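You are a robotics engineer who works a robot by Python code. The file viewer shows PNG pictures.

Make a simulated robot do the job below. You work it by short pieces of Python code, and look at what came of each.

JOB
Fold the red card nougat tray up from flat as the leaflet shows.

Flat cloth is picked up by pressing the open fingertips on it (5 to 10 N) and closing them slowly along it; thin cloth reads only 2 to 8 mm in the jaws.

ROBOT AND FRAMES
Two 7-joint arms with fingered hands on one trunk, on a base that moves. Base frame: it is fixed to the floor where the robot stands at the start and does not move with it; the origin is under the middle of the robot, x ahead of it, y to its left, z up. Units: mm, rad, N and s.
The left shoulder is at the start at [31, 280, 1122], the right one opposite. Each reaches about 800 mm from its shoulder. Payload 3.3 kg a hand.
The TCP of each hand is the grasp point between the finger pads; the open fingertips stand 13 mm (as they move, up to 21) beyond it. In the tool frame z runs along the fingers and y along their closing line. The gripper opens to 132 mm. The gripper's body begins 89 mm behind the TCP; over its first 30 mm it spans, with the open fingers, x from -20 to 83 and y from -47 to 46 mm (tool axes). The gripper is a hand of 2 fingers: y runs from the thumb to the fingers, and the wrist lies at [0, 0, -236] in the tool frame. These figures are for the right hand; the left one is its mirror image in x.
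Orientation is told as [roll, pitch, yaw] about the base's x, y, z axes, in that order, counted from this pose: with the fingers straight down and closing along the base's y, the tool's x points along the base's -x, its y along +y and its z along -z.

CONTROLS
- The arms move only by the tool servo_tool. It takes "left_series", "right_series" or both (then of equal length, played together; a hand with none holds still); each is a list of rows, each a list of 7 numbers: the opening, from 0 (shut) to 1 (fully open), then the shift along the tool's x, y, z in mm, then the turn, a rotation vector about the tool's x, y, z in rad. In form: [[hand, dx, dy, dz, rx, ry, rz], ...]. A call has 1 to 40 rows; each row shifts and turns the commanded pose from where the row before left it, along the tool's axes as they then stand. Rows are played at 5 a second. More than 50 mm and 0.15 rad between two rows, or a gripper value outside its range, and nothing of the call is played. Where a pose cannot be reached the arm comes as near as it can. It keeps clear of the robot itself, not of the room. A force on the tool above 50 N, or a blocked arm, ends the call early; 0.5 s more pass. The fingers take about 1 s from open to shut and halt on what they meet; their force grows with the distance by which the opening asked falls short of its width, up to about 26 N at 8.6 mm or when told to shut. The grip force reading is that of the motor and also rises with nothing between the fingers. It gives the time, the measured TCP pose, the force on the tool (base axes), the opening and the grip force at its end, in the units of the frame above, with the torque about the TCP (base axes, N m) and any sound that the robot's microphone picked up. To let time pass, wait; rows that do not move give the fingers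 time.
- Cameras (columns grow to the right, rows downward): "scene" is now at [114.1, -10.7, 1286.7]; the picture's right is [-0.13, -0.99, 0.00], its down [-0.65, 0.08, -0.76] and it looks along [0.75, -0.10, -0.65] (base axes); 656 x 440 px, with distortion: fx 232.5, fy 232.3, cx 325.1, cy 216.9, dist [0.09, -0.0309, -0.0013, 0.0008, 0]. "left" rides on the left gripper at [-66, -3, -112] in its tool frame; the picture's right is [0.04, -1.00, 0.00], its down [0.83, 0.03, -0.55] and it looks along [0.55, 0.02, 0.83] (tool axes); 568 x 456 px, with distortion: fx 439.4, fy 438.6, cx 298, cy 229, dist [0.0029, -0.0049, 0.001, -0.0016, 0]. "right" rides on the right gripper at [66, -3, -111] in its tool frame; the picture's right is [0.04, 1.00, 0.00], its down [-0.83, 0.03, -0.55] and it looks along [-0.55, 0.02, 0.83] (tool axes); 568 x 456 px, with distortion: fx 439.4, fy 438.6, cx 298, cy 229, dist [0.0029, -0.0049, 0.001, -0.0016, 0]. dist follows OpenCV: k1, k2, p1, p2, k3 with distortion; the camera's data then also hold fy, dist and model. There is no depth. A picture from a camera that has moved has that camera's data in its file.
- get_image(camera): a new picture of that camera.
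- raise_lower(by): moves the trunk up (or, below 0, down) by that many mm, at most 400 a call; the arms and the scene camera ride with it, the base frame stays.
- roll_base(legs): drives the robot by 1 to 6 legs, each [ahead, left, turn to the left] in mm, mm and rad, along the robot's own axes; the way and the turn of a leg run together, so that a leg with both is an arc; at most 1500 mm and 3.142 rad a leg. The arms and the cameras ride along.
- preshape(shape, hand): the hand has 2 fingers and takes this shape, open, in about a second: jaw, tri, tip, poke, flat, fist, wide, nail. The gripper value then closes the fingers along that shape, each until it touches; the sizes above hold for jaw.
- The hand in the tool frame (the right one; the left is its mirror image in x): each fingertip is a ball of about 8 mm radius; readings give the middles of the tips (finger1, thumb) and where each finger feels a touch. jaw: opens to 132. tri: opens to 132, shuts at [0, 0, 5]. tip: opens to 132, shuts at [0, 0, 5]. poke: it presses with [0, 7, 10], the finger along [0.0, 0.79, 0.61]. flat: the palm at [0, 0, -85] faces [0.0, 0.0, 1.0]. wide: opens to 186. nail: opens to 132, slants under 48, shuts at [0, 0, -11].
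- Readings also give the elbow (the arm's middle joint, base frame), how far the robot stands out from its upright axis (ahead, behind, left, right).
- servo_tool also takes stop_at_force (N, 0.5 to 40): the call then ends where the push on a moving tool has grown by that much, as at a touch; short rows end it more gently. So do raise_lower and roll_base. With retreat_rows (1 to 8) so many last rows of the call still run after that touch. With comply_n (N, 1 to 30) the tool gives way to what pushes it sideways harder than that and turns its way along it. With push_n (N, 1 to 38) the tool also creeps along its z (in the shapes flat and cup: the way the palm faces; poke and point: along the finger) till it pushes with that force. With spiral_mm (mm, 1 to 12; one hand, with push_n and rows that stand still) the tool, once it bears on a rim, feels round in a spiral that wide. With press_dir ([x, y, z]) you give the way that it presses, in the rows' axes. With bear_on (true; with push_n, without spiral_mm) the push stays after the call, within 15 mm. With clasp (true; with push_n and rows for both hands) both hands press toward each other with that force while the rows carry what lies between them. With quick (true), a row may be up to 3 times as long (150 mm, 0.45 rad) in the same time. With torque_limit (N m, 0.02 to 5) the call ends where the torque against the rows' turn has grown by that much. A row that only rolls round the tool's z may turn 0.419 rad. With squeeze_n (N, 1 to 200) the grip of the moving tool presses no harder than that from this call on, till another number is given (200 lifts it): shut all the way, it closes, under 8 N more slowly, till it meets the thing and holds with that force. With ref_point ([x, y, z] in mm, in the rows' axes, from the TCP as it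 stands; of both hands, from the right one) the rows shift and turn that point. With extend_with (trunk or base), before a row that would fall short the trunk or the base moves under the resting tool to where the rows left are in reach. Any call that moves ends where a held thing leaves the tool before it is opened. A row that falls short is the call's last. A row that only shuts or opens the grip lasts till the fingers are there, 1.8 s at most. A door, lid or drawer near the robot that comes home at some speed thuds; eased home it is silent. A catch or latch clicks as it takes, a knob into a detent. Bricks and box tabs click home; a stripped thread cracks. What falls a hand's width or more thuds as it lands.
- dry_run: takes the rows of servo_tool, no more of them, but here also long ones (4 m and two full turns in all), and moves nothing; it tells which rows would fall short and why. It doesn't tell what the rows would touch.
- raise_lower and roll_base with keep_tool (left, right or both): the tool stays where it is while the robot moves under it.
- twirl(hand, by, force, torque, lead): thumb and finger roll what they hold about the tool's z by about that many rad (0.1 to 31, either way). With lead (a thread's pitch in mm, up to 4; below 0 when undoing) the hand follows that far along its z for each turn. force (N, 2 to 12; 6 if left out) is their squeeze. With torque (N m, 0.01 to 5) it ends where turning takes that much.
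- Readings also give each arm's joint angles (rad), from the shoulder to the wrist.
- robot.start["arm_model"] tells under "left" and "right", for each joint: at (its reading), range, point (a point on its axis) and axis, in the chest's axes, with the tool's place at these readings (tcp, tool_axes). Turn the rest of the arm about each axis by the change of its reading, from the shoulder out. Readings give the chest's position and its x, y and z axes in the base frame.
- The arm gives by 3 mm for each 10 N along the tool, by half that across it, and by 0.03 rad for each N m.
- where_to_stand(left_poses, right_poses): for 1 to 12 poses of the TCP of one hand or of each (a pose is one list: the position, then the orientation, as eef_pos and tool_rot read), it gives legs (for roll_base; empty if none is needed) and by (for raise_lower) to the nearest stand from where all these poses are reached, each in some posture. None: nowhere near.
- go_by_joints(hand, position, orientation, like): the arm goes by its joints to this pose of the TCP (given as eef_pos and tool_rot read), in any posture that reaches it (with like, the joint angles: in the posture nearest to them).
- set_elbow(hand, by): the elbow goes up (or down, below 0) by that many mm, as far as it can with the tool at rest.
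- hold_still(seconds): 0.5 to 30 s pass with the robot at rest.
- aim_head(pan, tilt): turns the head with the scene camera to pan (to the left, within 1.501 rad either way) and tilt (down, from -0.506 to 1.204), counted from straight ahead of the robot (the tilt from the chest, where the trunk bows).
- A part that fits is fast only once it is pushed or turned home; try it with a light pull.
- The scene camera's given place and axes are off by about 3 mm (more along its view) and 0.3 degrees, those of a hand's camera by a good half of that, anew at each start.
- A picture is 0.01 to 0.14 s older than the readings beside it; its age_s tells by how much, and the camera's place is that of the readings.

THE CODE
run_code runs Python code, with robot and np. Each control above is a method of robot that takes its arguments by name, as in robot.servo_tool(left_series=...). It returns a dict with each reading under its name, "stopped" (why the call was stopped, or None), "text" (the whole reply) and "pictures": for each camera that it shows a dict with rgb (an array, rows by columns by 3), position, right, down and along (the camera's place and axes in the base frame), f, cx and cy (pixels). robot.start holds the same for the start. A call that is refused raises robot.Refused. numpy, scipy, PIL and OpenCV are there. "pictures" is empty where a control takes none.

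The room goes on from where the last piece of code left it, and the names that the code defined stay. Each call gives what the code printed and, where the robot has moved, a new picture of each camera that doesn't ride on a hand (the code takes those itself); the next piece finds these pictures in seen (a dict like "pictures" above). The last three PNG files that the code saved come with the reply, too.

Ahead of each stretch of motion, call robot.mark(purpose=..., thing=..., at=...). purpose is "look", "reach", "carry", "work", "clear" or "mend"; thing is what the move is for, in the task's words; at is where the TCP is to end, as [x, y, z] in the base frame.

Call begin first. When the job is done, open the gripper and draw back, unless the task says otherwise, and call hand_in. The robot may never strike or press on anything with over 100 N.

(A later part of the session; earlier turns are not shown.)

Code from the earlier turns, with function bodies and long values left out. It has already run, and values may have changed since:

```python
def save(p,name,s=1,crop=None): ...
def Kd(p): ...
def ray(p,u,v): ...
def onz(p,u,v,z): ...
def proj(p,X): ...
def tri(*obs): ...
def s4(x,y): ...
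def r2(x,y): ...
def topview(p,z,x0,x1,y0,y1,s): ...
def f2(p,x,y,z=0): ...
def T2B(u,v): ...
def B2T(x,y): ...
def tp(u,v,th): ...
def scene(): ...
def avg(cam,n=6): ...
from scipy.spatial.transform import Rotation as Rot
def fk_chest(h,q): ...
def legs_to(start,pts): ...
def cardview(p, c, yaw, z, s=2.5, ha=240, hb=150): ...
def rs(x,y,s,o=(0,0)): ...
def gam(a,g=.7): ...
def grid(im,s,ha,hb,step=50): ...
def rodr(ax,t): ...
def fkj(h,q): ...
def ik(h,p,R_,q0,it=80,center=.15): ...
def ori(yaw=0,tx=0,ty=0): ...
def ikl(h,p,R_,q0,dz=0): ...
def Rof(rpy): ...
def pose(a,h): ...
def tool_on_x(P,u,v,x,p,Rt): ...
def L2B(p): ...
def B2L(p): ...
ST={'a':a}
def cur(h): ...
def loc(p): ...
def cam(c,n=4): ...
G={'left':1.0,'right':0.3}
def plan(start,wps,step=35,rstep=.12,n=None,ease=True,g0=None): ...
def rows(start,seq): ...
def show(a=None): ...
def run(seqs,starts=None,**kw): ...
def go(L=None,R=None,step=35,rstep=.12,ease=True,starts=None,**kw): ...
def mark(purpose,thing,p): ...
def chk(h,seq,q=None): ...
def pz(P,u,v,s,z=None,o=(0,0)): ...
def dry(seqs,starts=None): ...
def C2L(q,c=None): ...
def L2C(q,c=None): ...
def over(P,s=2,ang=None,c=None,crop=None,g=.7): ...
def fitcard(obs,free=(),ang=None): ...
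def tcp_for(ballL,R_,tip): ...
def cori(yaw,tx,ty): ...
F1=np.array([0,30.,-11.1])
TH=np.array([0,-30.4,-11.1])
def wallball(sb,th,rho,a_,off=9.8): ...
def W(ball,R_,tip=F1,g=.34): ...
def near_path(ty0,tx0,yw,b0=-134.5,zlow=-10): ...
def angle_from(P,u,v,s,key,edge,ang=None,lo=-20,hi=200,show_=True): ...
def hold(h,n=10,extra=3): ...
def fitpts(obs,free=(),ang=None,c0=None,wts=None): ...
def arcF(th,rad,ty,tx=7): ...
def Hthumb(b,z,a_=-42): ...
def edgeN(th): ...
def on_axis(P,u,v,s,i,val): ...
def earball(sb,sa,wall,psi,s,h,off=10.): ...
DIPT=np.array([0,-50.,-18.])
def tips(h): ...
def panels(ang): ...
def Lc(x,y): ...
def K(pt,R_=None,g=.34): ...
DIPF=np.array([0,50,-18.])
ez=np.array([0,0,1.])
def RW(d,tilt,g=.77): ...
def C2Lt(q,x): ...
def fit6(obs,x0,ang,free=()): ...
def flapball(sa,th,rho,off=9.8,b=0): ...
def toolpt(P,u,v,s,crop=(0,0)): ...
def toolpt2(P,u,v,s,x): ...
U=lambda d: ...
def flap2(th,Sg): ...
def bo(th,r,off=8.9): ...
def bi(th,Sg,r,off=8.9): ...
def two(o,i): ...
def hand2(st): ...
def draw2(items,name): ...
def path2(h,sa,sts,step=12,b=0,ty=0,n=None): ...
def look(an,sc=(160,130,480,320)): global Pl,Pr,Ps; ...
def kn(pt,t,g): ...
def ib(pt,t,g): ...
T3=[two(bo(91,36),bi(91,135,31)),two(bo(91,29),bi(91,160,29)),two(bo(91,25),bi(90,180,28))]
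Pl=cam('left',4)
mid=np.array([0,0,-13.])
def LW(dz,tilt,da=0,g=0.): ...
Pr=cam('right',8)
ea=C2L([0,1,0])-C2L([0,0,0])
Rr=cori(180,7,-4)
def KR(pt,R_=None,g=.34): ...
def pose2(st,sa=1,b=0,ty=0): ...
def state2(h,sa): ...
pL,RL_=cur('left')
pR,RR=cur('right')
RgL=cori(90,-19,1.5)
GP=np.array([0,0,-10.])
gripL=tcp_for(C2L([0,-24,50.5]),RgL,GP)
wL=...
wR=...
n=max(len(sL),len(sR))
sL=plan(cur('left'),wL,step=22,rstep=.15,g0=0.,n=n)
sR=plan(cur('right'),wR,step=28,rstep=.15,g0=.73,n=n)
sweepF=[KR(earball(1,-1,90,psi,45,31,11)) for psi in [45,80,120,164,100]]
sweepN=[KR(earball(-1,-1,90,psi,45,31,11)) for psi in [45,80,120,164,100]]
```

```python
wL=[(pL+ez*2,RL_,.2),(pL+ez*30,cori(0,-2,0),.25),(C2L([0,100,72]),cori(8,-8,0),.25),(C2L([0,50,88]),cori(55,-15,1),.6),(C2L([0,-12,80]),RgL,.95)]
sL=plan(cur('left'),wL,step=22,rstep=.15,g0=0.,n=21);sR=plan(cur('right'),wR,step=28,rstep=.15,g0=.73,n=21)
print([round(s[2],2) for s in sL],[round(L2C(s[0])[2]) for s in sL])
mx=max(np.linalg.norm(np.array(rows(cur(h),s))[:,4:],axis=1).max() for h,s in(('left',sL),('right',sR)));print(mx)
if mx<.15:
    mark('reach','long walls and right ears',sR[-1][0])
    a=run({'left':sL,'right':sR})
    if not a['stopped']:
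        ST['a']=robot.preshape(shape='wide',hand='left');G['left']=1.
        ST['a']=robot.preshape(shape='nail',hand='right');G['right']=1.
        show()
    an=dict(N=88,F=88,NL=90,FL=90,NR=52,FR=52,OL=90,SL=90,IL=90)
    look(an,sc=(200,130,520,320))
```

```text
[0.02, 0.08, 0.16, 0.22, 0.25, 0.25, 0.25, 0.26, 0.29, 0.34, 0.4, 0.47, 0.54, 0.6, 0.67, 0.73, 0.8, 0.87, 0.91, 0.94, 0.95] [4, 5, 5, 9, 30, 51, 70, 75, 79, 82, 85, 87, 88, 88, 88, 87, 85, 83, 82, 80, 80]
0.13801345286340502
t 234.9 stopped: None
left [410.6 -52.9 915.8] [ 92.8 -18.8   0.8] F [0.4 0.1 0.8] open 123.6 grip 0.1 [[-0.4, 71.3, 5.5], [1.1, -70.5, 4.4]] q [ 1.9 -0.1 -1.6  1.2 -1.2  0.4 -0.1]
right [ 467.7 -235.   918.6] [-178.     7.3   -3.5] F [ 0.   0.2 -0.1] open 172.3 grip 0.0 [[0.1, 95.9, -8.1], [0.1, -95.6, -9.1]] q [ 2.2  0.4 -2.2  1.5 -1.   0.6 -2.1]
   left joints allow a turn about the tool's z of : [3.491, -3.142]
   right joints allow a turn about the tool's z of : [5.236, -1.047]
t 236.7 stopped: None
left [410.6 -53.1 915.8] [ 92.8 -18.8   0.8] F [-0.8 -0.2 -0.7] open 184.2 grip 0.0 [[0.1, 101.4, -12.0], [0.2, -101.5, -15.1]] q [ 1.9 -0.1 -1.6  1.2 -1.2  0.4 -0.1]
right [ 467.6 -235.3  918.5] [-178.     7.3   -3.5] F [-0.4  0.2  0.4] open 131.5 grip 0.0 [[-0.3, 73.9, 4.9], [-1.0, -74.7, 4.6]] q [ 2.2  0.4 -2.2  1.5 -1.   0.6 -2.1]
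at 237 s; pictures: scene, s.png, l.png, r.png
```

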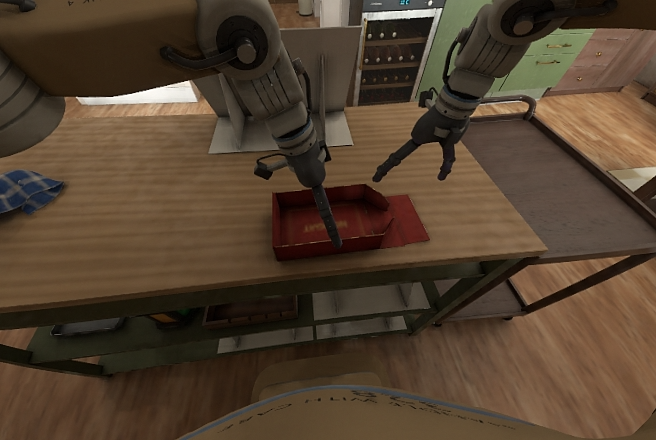

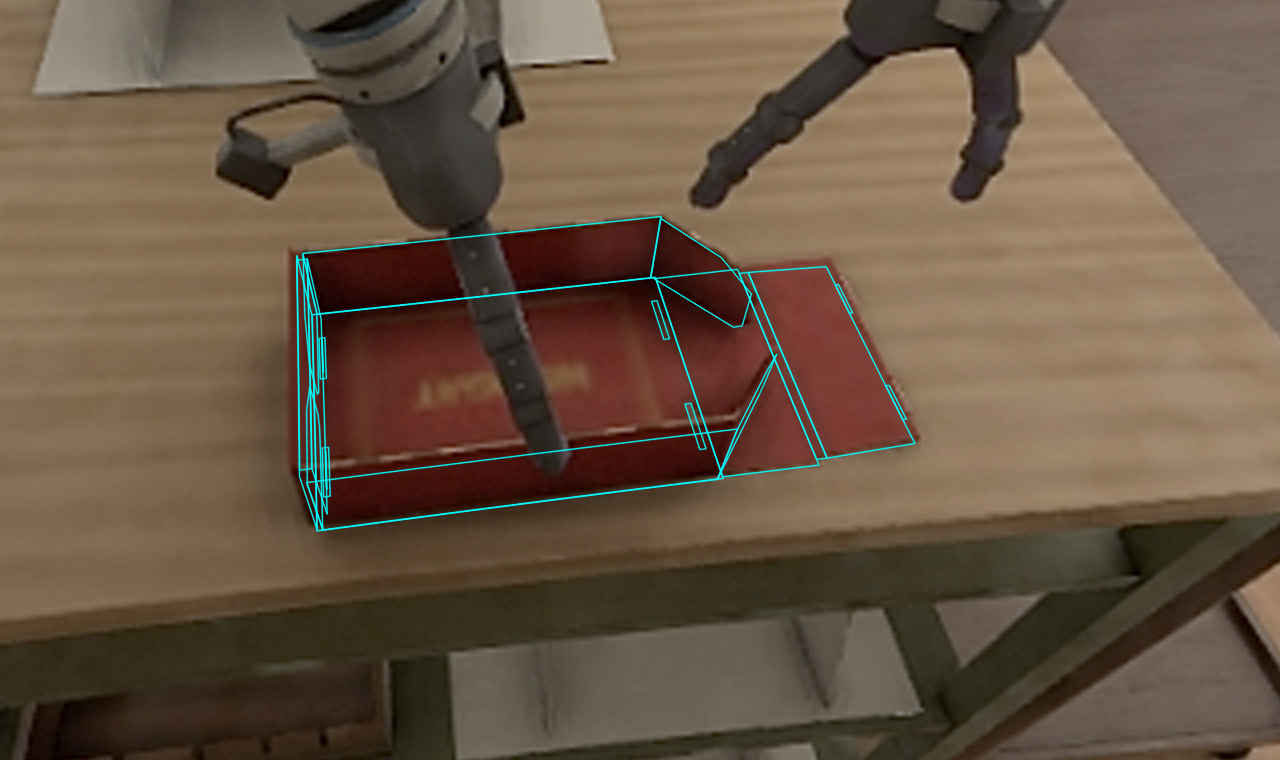

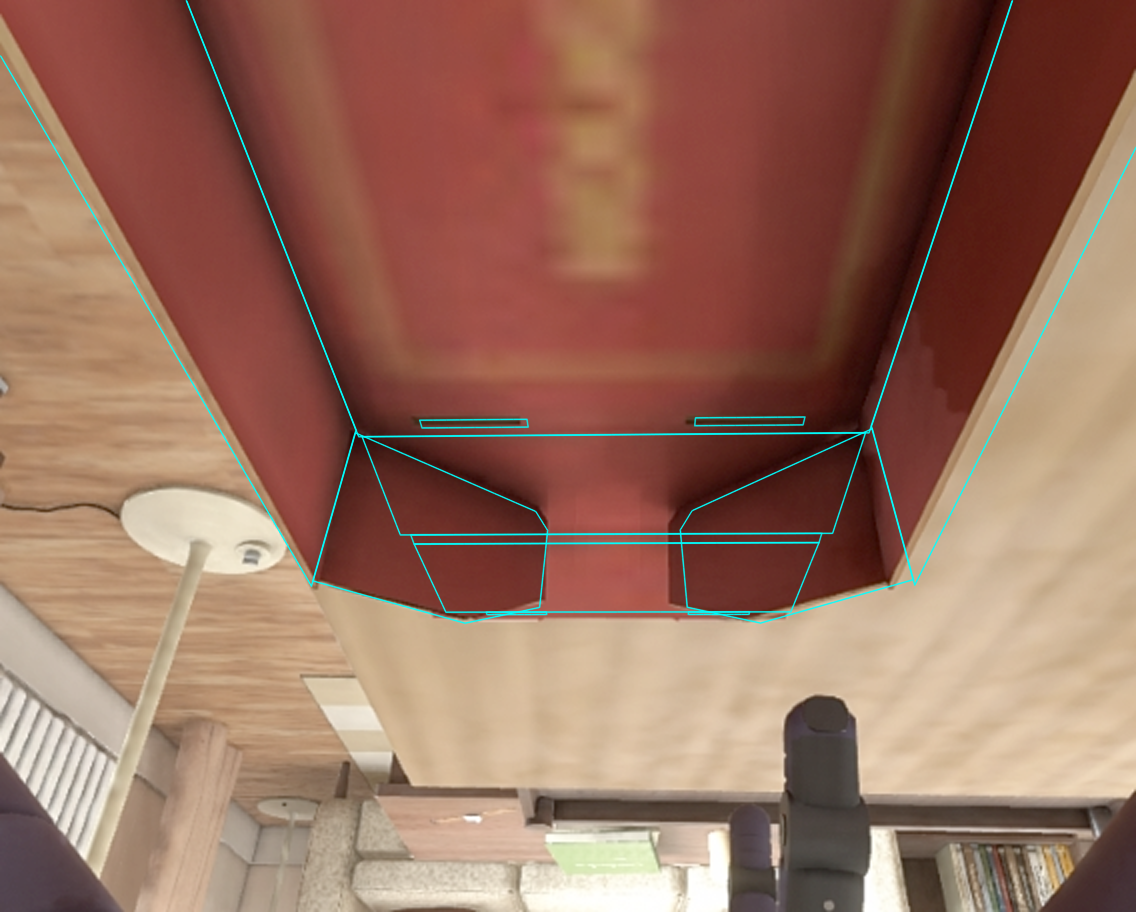

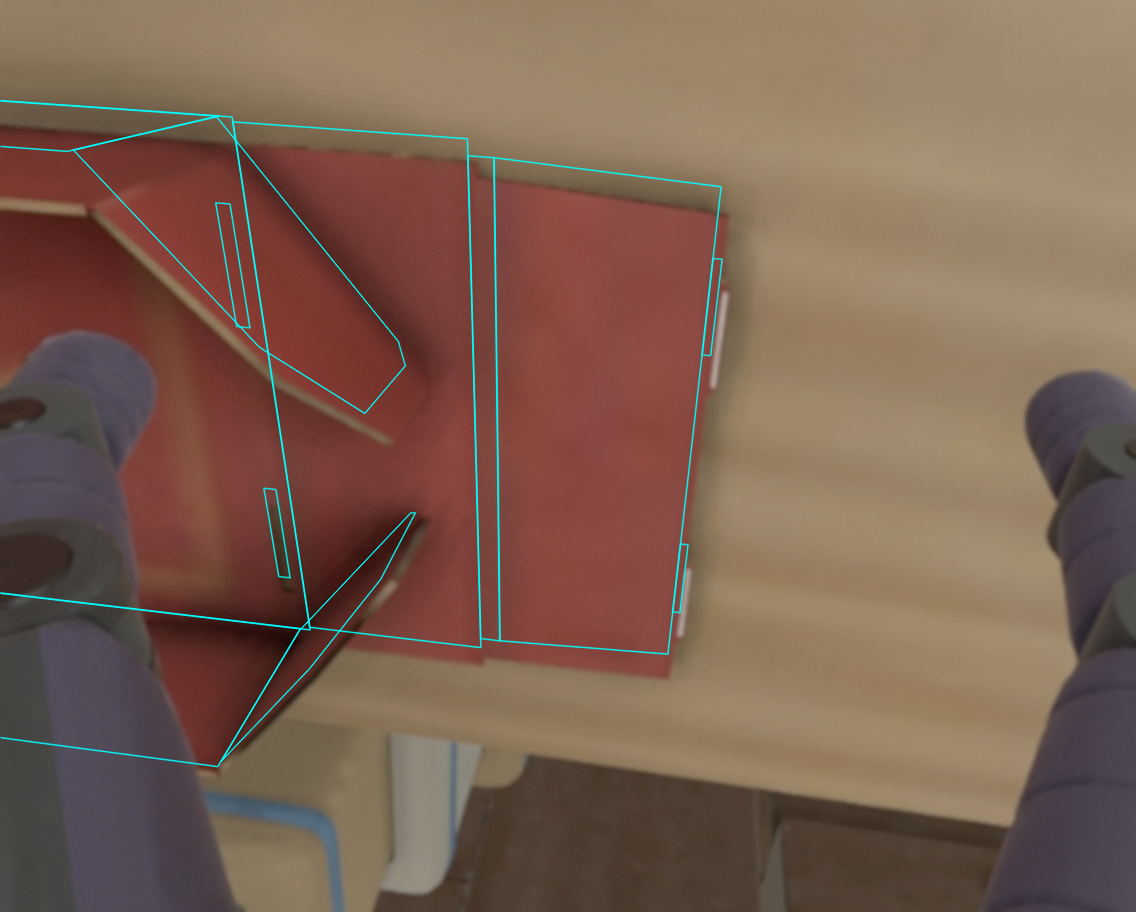

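```python
obsR=[(Pr,730,214,2,('IR',2)),(Pr,670,678,2,('IR',3)),(Pr,479,163,2,('OR',2)),(Pr,484,664,2,('OR',3)),(Pr,88,210,2,('F',3)),(Pr,218,775,2,('N',3)),(Pr,289,590,2,[-53.5,-100.6,0])]
obsL=[(Pl,317,589,2,('N',3)),(Pl,891,588,2,('F',3)),(Pl,413,421,2,[-53.5,-100.6,0]),(Pl,799,421,2,[53.5,-100.6,0]),(Pl,433,617,2,('IR',3)),(Pl,787,617,2,('IR',2))]
an=dict(an,N=91,F=91)
fitpts(obsR,('OR','N','F'),an);fitpts(obsL,('OR','N','F'),an)
c,an2=fitpts(obsR+obsL,('OR','N','F'),an)
print(c)
```

```text
fit [406.2 -44.2   1.8   1.9  89.8  93.8] res mm [-0.5  0.5 -0.5 -0.5 -0.8  0.2 -0.6 -0.1  1.  -0.3  1.3 -0.3  0.1 -0.4]
fit [408.8 -42.3   1.8   1.4  91.9  92.3] res mm [-0.  -1.3  0.  -0.6  0.3  0.3 -0.5  0.1  1.6 -0.1 -1.3  0.5]
fit [407.2 -43.9   1.8   1.6  91.4  93. ] res mm [-0.6 -1.  -0.5 -1.8 -1.  -1.2 -0.6 -1.2  0.2 -2.5  0.7 -2.2 -0.2 -1.3 -1.6 -0.5 -2.6  0.1 -0.9  1.4 -2.2  1.   0.5  1.  -2.8  1.4]
{'x': np.float64(407.19334161312315), 'y': np.float64(-43.92779966762055), 'yaw': np.float64(1.8436031825410122)}
at 237 s; pictures: none, as the robot has not moved
```

```python
CARD=dict(x=407.6,y=-43.4,yaw=1.8)
eb=C2L([1,0,0])-C2L([0,0,0]); ea=C2L([0,1,0])-C2L([0,0,0]); Rr=cori(180,7,-4)
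RgL=cori(90,-19,.5); gripL=tcp_for(C2L([0,-24,50.5]),RgL,[0,0,-10.])
k0=KR(earball(1,-1,90,36,45,31,11))
sR=plan(cur('right'),[(k0[0]+ez*52-ea*3,Rr,.6),(k0[0]+ez*32-ea*4,Rr,.34),k0],n=11,g0=1.)
sL=plan(cur('left'),[(gripL+ez*12+ea*3,RgL,.92),(gripL,RgL,.86)],n=7,g0=1.)+[(gripL,RgL,.72)]*2+[(gripL-ez*.5,RgL,.72),(gripL-ez*1,RgL,.72)]
for a_,b_ in zip(sL,sR): print(L2C(a_[0]),round(a_[2],2),L2C(b_[0]),round(b_[2],2))
mark('reach','long walls and far right ear',sR[-1][0])
a=run({'left':sL,'right':sR},squeeze_n=5)
print(tips('left'),tips('right'))
an=dict(N=92,F=92,NL=90,FL=90,NR=52,FR=52,OL=90,SL=90,IL=90,OR=1)
look(an,sc=(200,130,520,320))
```

```text
[  2.2 -11.7  72. ] 0.99 [  54.2 -193.8   76.2] 0.98
[  1.2 -16.4  66.6] 0.98 [  54.8 -194.3   74.3] 0.92
[  0.4 -20.5  60.8] 0.95 [  55.6 -195.    70.8] 0.83
[ -0.  -23.5  55. ] 0.93 [  56.2 -195.6   66.5] 0.74
[ -0.1 -25.6  49. ] 0.9 [  56.6 -196.1   61.7] 0.65
[ -0.1 -27.   43.2] 0.87 [  56.6 -196.5   56.6] 0.55
[ -0.1 -27.3  41. ] 0.86 [  56.6 -197.    50.8] 0.43
[ -0.1 -27.3  41. ] 0.72 [  56.6 -197.3   43. ] 0.35
[ -0.1 -27.3  41. ] 0.72 [  56.6 -196.4   29.1] 0.34
[ -0.1 -27.3  40.5] 0.72 [  56.6 -194.1   13. ] 0.34
[ -0.1 -27.3  40. ] 0.72 [  56.6 -193.3    7.1] 0.34
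t 239.4 stopped: None
left [408.6 -71.5 883.6] [ 91.8 -19.   -0.1] F [-1.   0.8  3.4] open 142.6 grip 5.1 [[0.2, 78.0, 2.1], [0.1, -79.0, 1.9]] q [ 1.8 -0.1 -1.7  1.2 -1.2  0.3 -0.1]
right [ 469.2 -235.2  848.1] [-177.8    7.4   -3.9] F [-0.1  0.5  1. ] open 45.3 grip 0.0 [[0.3, 28.8, -11.0], [-0.5, -33.0, -8.4]] q [ 2.   0.5 -2.2  1.5 -1.   0.4 -2.1]
   left_touch : [[-0.1, 70.6, -10.0], [-0.9, -71.3, -11.2]]
   left joints allow a turn about the tool's z of : [3.142, -3.316]
   right joints allow a turn about the tool's z of : [5.236, -1.047]
[array([-77.9, -28.9,  40.5]), array([ 79.1, -28.9,  39.4])] [array([  55.5, -223.6,   13.6]), array([  54. , -161.9,   18.7])]
at 239 s; pictures: scene, s.png, l.png, r.png
```

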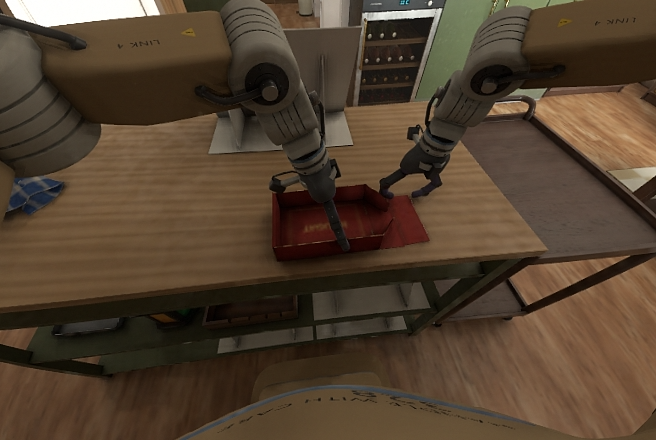

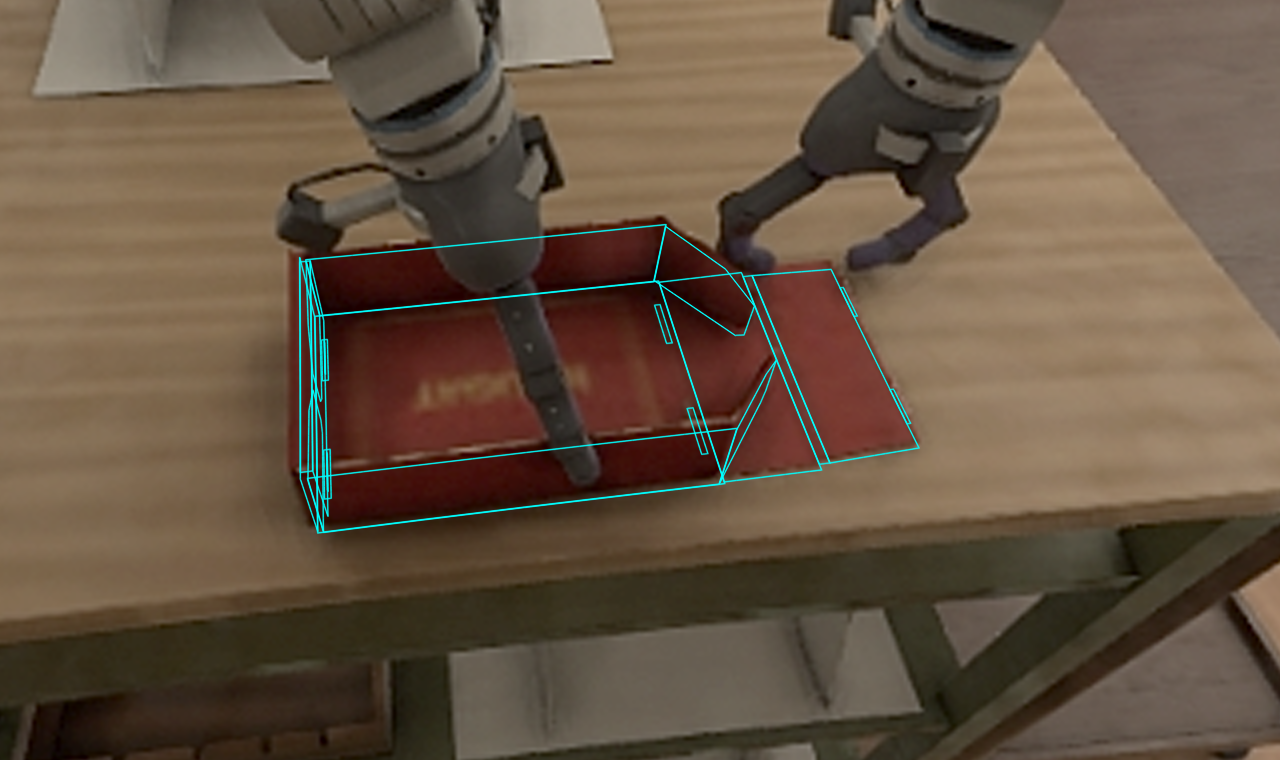

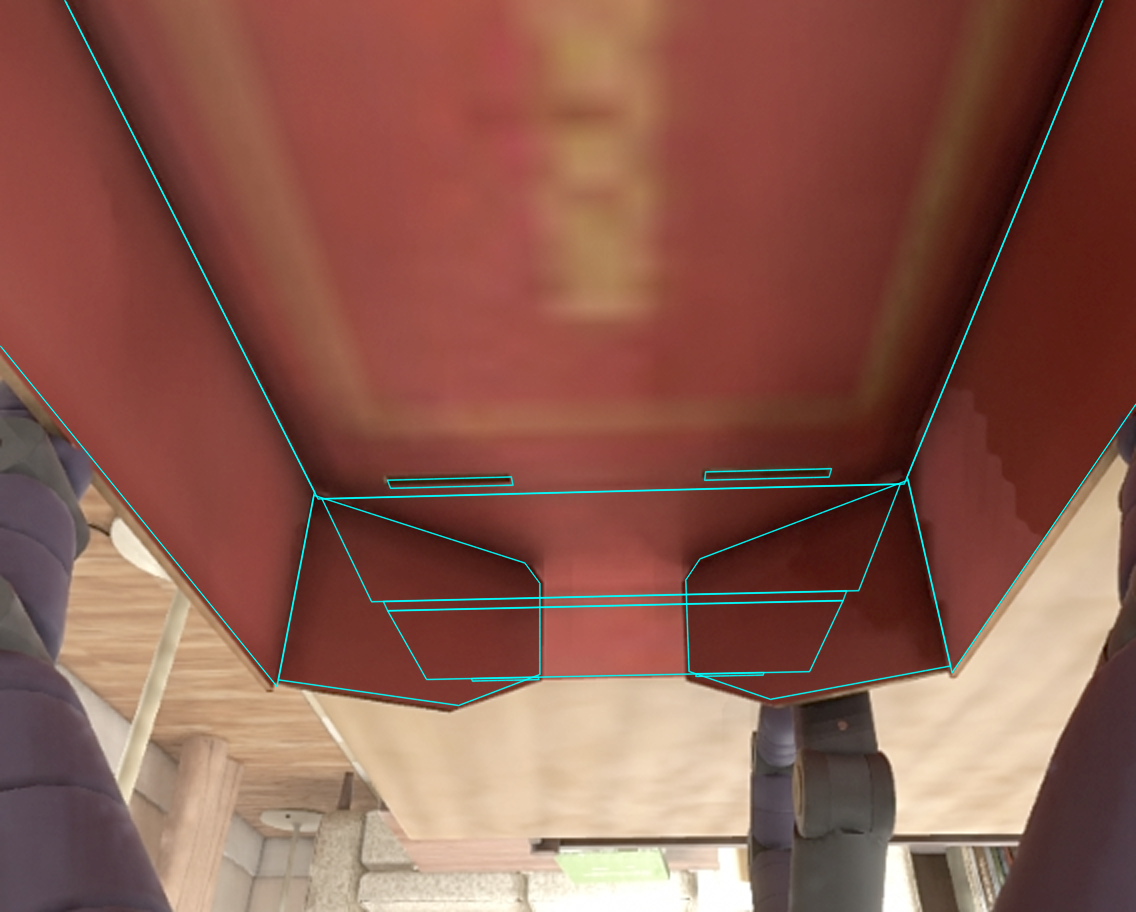

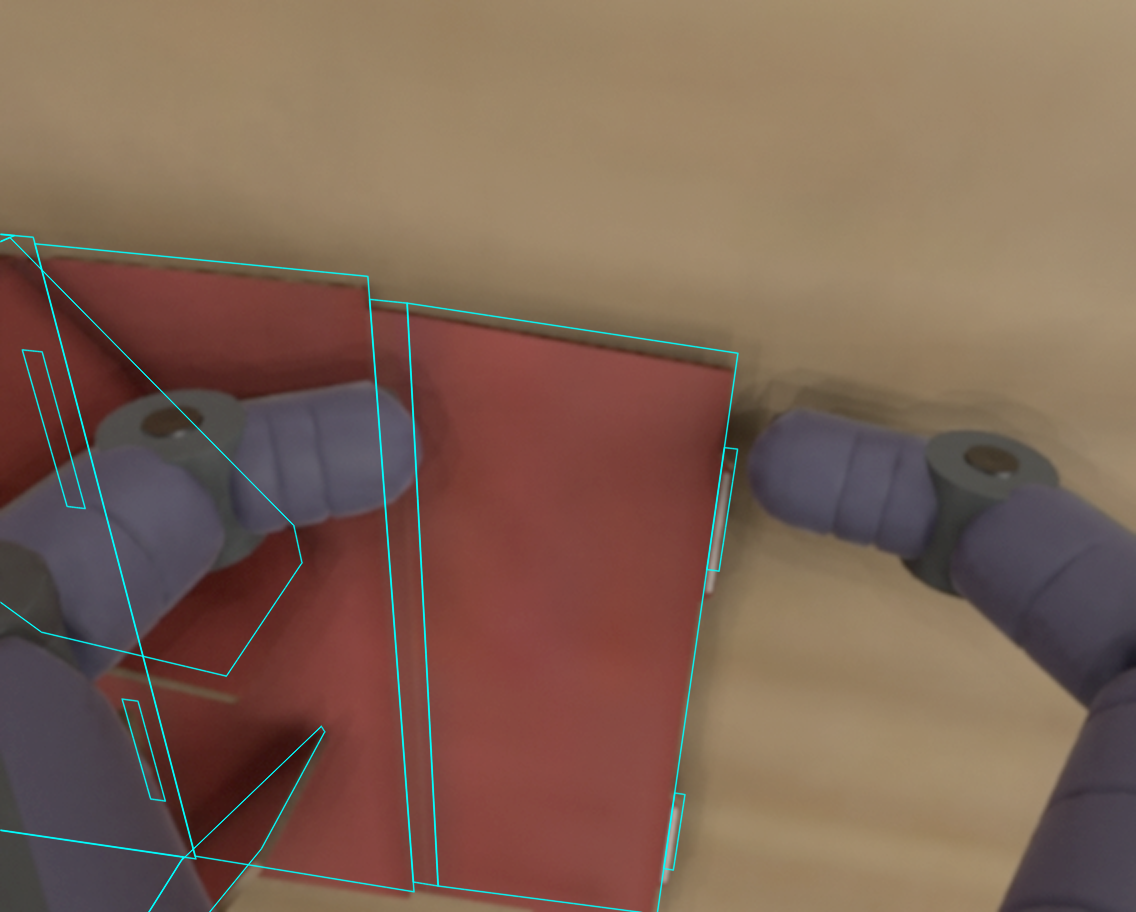

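```python
sweep=[KR(earball(1,-1,91,psi,45,32.5,11)) for psi in [55,80,100,120,140,165]]
mark('work','far right ear',sweep[-1][0])
a=run({'right':plan(cur('right'),sweep,step=9,g0=.34)},stop_at_force=5)
print(L2C(cur('right')[0]+cur('right')[1]@DIPT))
an['FR']=165
look(an,sc=(200,130,520,320))
```

```text
t 242.2 stopped: stopped in row 8 (right hand): the force on the tool changed by as much as was asked; the commanded pose now lies on the row's line, as far along as the tool got
left [408.9 -70.8 883.8] [ 91.9 -19.   -0.2] F [-0.3 -1.1  1.7] open 142.7 grip 5.1 [[0.3, 79.2, 2.6], [0.1, -79.0, 1.9]] q [ 1.8 -0.1 -1.7  1.2 -1.2  0.3 -0.1]
right [ 443.2 -206.5  849.2] [-178.3    6.9   -3.8] F [ 0.2 -0.5 -0.3] open 47.4 grip 0.1 [[0.6, 29.2, -10.4], [-0.3, -31.7, -10.2]] q [ 2.   0.4 -2.1  1.7 -1.   0.3 -1.9]
   left_touch : [[0.7, 71.0, -9.3], [0.5, -70.7, -11.4]]
   right joints allow a turn about the tool's z of : [5.061, -1.222]
   stopped in row 8 (right hand) : the force on the tool changed by as much as was asked; the commanded pose now lies on the row's line, as far along as the tool got
[  28.9 -116.6   31.1]
at 242 s; pictures: scene, s.png, l.png, r.png
```

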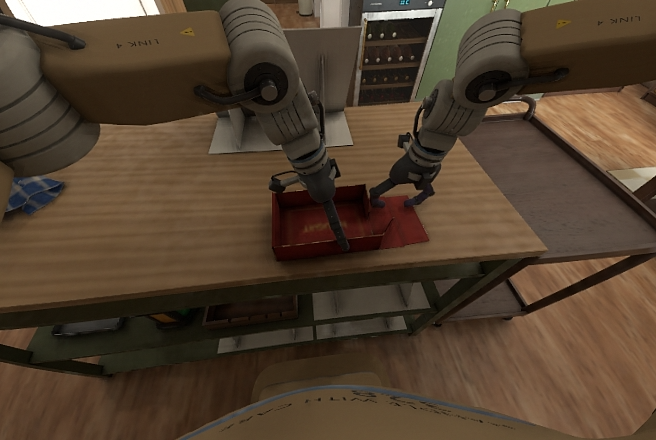

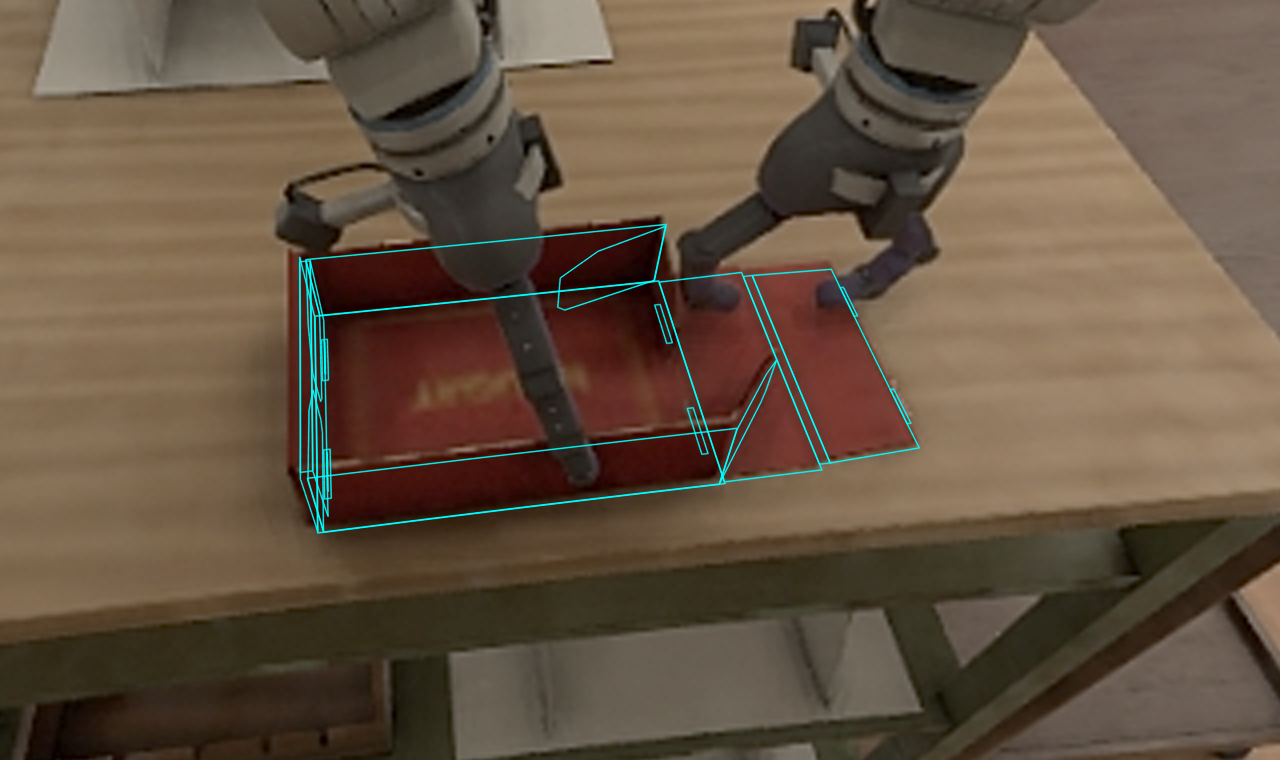

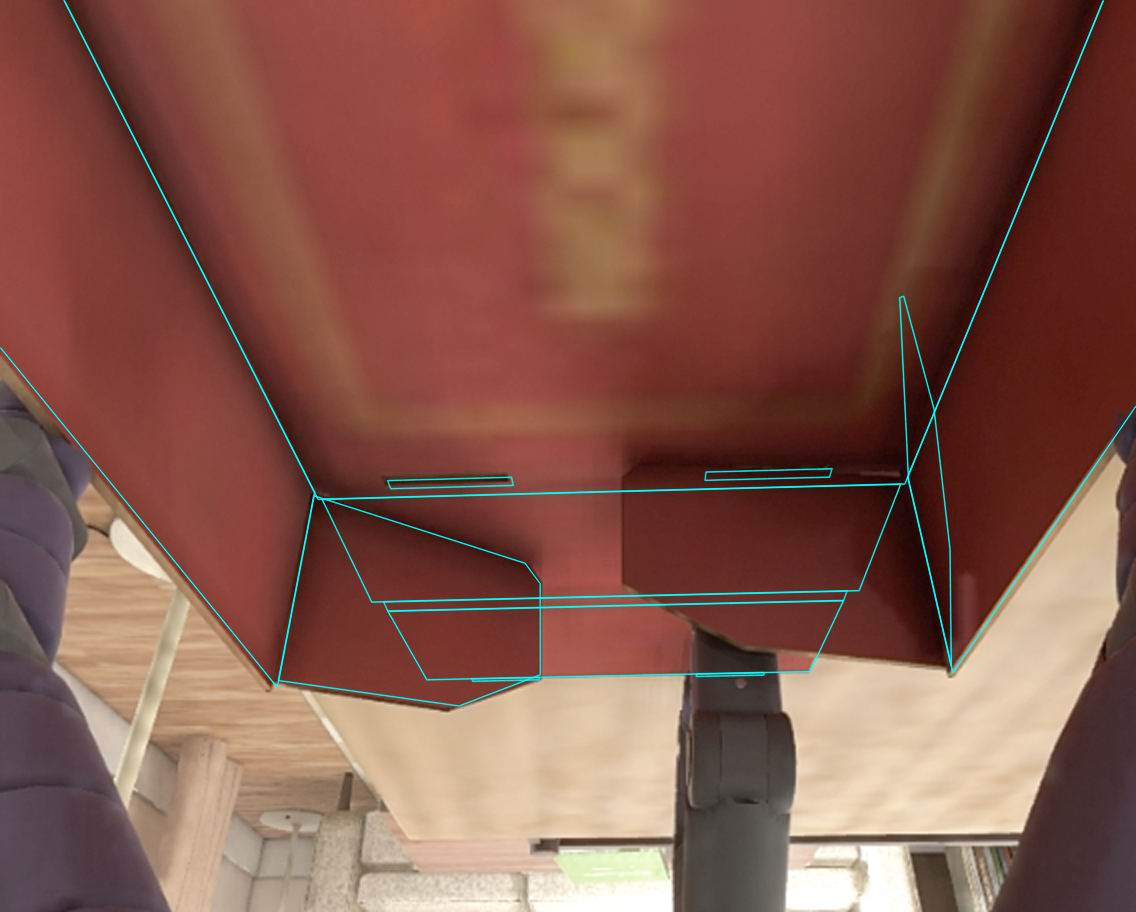

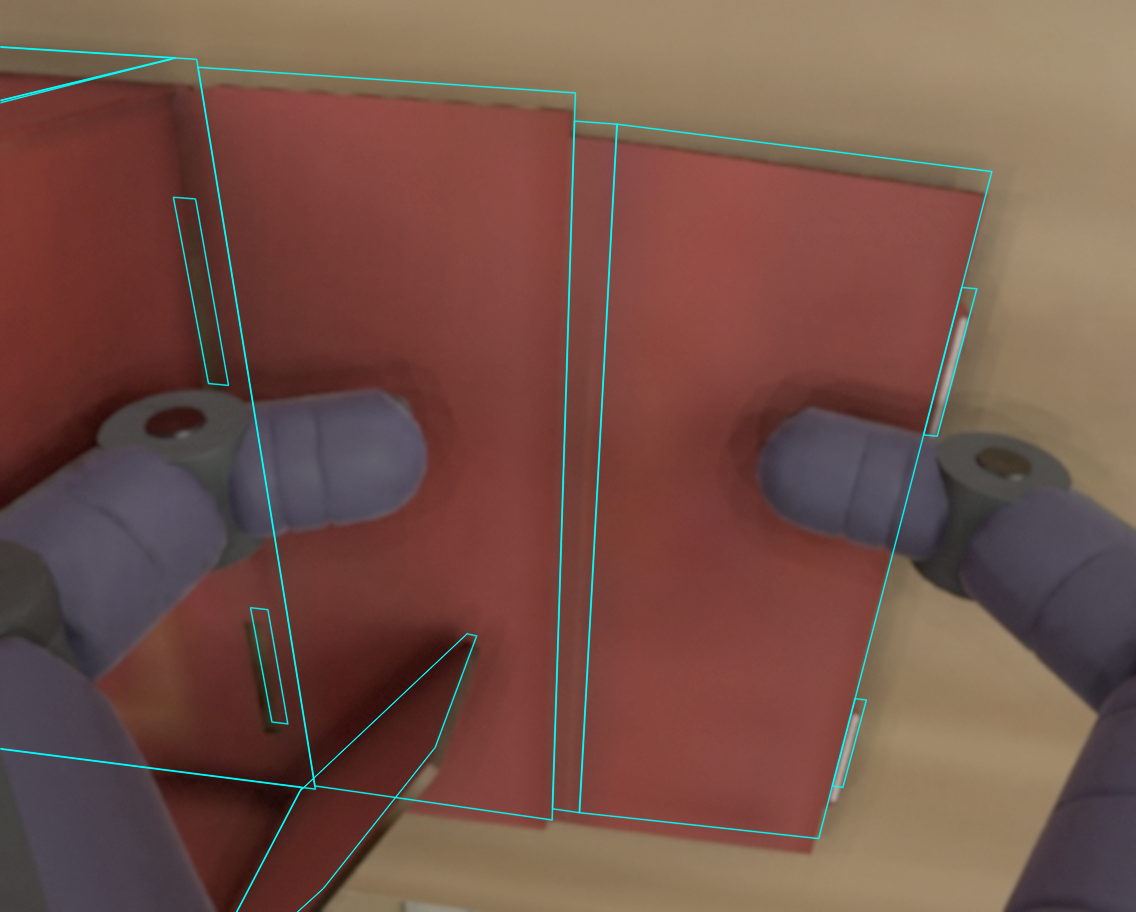

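```python
wp=[KR(C2L([22,-136,33])),KR(C2L([5,-158,33])),KR(C2L([-22,-165,33])),KR(C2L([-47,-153,33])),KR(earball(-1,-1,91,42,45,32.5,11))]
mark('reach','near right ear',wp[-1][0])
a=run({'right':plan(cur('right'),wp,step=20,g0=.34)})
sweep=[KR(earball(-1,-1,91,psi,45,32.5,11)) for psi in [58,75,91]]
if not a['stopped']:
    mark('work','near right ear',sweep[-1][0])
    a=run({'right':plan(cur('right'),sweep,step=7,g0=.34)},stop_at_force=9)
print(L2C(cur('right')[0]+cur('right')[1]@DIPT))
an['FR']=95;an['NR']=95
look(an,sc=(200,130,520,320))
```

```text
t 244.4 stopped: None
left [407.7 -69.3 882.8] [ 91.8 -19.   -0.1] F [ 0.1 -0.6  1. ] open 142.7 grip 5.3 [[0.3, 79.2, 2.6], [0.1, -79.0, 1.9]] q [ 1.8 -0.1 -1.7  1.2 -1.2  0.3 -0.1]
right [ 364.7 -236.9  851.1] [-178.2    7.2   -4. ] F [ 0.1  1.  -0.5] open 43.4 grip 0.0 [[0.6, 29.2, -10.4], [-0.9, -31.0, -12.0]] q [ 2.1  0.7 -2.1  2.1 -1.1  0.2 -1.8]
   left_touch : [[0.0, 70.4, -8.9], [0.4, -71.4, -10.6]]
   right joints allow a turn about the tool's z of : [4.712, -1.222]
t 246.7 stopped: None
left [408.7 -69.2 883.8] [ 91.8 -19.   -0.1] F [0.6 2.5 1.8] open 142.7 grip 4.6 [[0.3, 79.2, 2.6], [0.1, -79.0, 1.9]] q [ 1.8 -0.1 -1.7  1.2 -1.2  0.3 -0.1]
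right [ 386.4 -203.4  848.6] [-178.     7.4   -3.8] F [-0.5 -3.4 -0.5] open 43.3 grip 0.0 [[0.6, 29.2, -10.4], [0.3, -31.4, -11.1]] q [ 2.1  0.5 -2.1  2.  -1.   0.2 -1.8]
   left_touch : [[-0.7, 71.4, -9.5], [0.2, -71.3, -11.5]]
   right_touch : [None, [-0.6, -65.3, -30.8]]
   right joints allow a turn about the tool's z of : [4.887, -1.222]
[ -28.1 -112.    30.9]
at 247 s; pictures: scene, s.png, l.png, r.png
```

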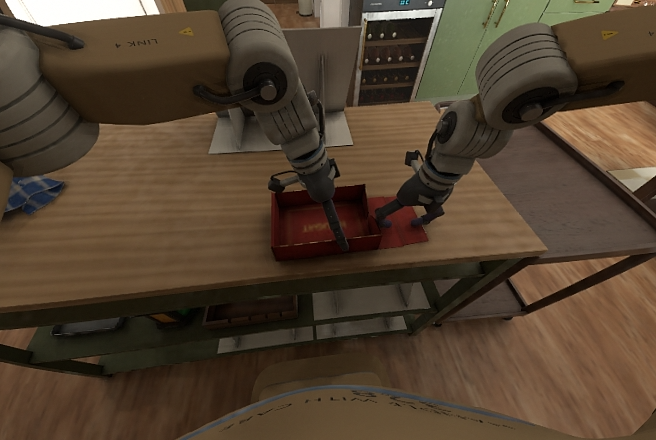

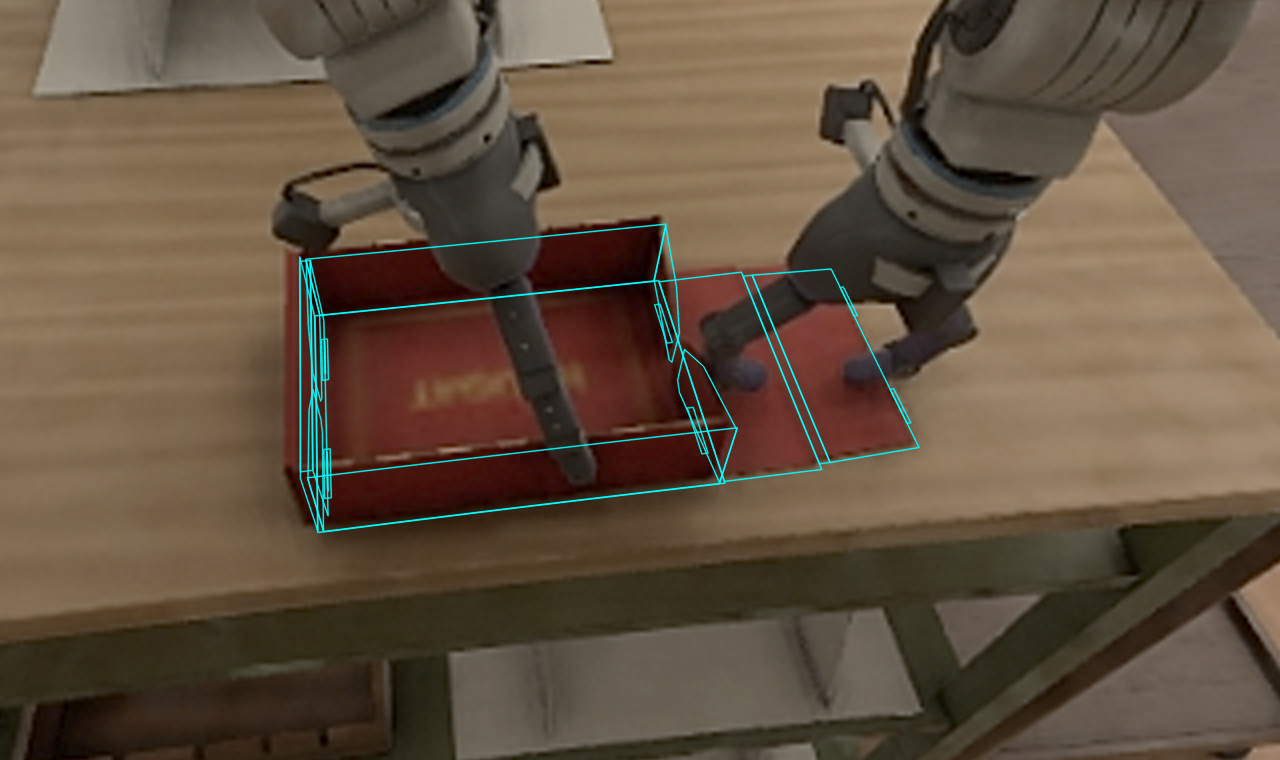

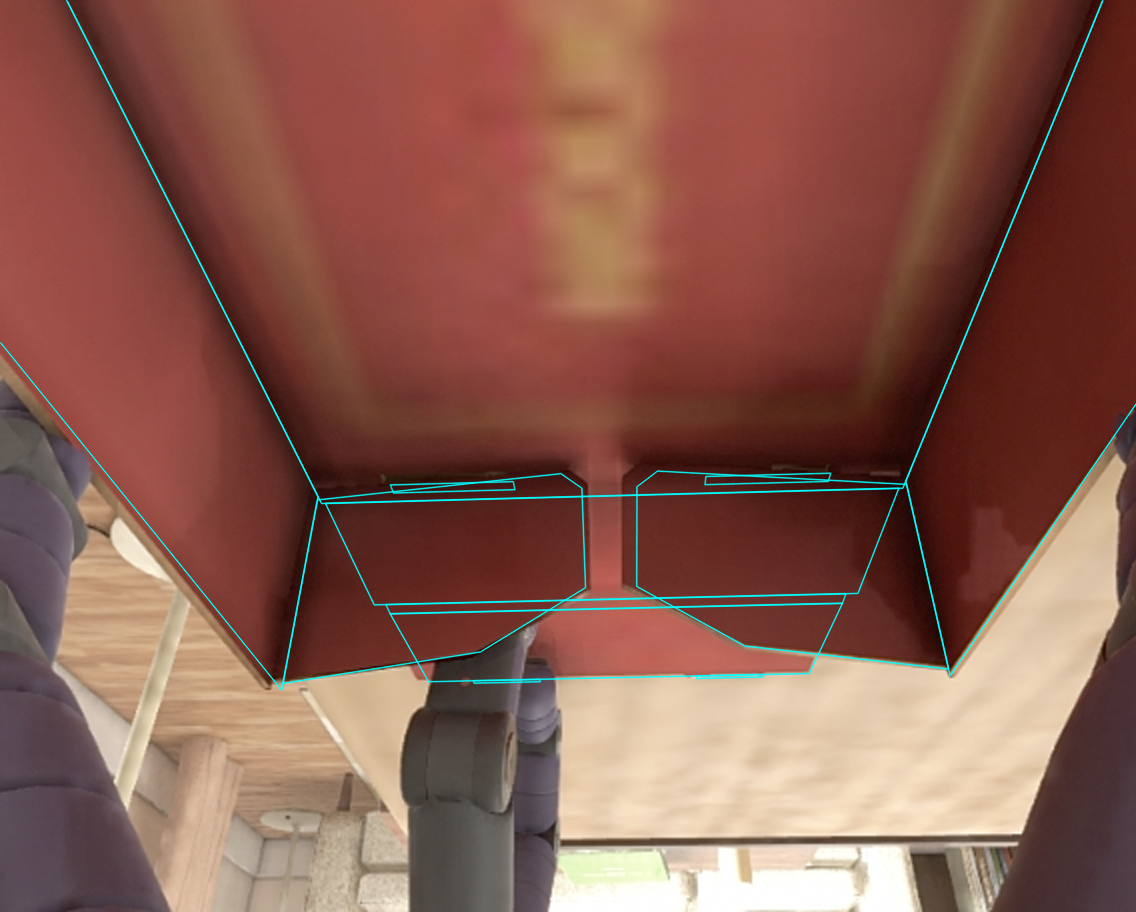

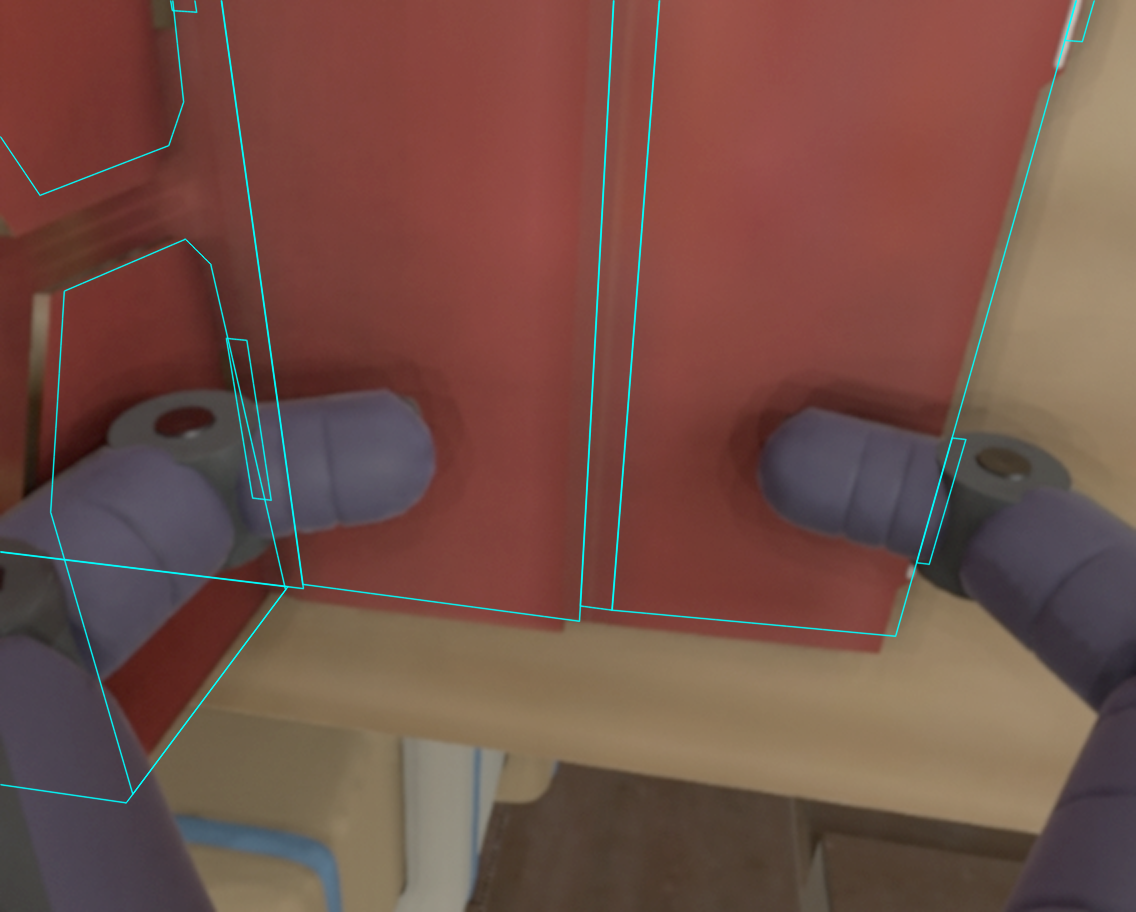

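```python
CARD=dict(x=407.0,y=-42.0,yaw=1.8)
pL,RL_=cur('left'); L0=(pL.copy(),RL_.copy()); piv=C2L([0,106,-1.8])
def LT(deg,dz=0,g=.72):
    Q=Rot.from_rotvec(-eb*np.radians(deg)).as_matrix();return (piv+Q@(L0[0]-piv)+ez*dz,Q@L0[1],g)
wp=[KR(C2L([-24,-128,35])),(lambda s:s)(pose2((226,21,22,.34),-1,b=-8,ty=-1)),pose2((231,17.5,35,.34),-1)]
sR=plan(cur('right'),wp,n=8,g0=.34); sR+=[sR[-1]]*3
sL=[LT(d) for d in (0,0,0,0,0,0,.6,2,3.8,5.3,6)]
for a_,b_ in zip(sL,sR): print(L2C(a_[0]),L2C(b_[0]+b_[1]@F1),L2C(b_[0]+b_[1]@DIPF),L2C(b_[0]+b_[1]@TH))
r=dry({'left':sL,'right':sR})
if 'every row is in reach' in r['text']:
    mark('reach','right end wall',sR[-1][0])
    a=run({'left':sL,'right':sR})
    print(tips('left'),tips('right'))
    Ps=cam('scene',2); Pl=cam('left',2); Pr=cam('right',2)
    save(gam(Ps['rgb']),'s.png',4,crop=(200,130,520,320)); save(gam(Pl['rgb']),'l.png',2); save(gam(Pr['rgb']),'r.png',2)
```

```text
[  0.8 -27.2  42. ] [ -24.5 -200.4   16.4] [ -24.8 -221.1   20.8] [ -25.1 -140.4   23.8]
[  0.8 -27.2  42. ] [ -19.9 -212.1   20.7] [ -20.1 -232.9   24.7] [ -20.4 -152.3   29. ]
[  0.8 -27.2  42. ] [ -14.7 -219.2   22.1] [ -14.9 -240.3   24.4] [ -15.3 -160.3   35.4]
[  0.8 -27.2  42. ] [ -10.2 -223.8   21.7] [ -10.2 -245.    21.7] [ -10.6 -166.7   41.3]
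[  0.8 -27.2  42. ] [  -6.4 -227.    20.9] [  -6.3 -248.1   19. ] [  -6.7 -171.9   45.7]
[  0.8 -27.2  42. ] [  -3.1 -229.5   19.9] [  -3.1 -250.3   16.2] [  -3.3 -176.7   49.3]
[  0.8 -26.8  43.4] [  -0.7 -230.6   18.5] [  -0.7 -251.1   13.2] [  -0.8 -180.2   51.8]
[  0.8 -25.6  46.6] [  -0.  -230.7   17.8] [  -0. -251.   12.] [  -0.  -181.2   52.5]
[  0.8 -24.   50.7] [  -0.  -230.7   17.8] [  -0. -251.   12.] [  -0.  -181.2   52.5]
[  0.8 -22.6  54.1] [  -0.  -230.7   17.8] [  -0. -251.   12.] [  -0.  -181.2   52.5]
[  0.8 -21.9  55.7] [  -0.  -230.7   17.8] [  -0. -251.   12.] [  -0.  -181.2   52.5]
DRY every row is in reach
left fingertips at the last pose, as now bent (base frame): [[543.0, 93.0, 896.0], [691.0, 40.0, 895.0]]
right fingertips at the last pose, as now bent (base frame): [[547.0, -129.0, 860.0], [564.0, -82.0, 895.0]]
t 249.2 stopped: None
left [407.1 -64.4 897. ] [ 92.  -24.9  -0.5] F [-0.5  0.4  0.1] open 142.6 grip 5.0 [[0.3, 79.2, 2.6], [0.1, -79.0, 1.9]] q [ 1.8  0.  -1.6  1.4 -1.1  0.2 -0.1]
right [ 414.  -242.5  868.2] [-178.    34.6    1.3] F [0.1 0.3 0.1] open 43.3 grip 0.0 [[0.6, 29.2, -10.4], [0.3, -31.4, -11.1]] q [ 2.   0.9 -2.1  1.7 -0.8  0.6 -2.2]
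   left_touch : [[0.3, 70.9, -9.2], [0.4, -70.8, -9.6]]
   left joints allow a turn about the tool's z of : [3.491, -3.142]
   right joints allow a turn about the tool's z of : [5.411, -0.873]
[array([-79.8, -23.8,  53.4]), array([ 78.4, -23.3,  53.1])] [array([   1.2, -230.5,   18.3]), array([   1.1, -181.1,   53.4])]
at 249 s; pictures: scene, s.png, l.png, r.png
```

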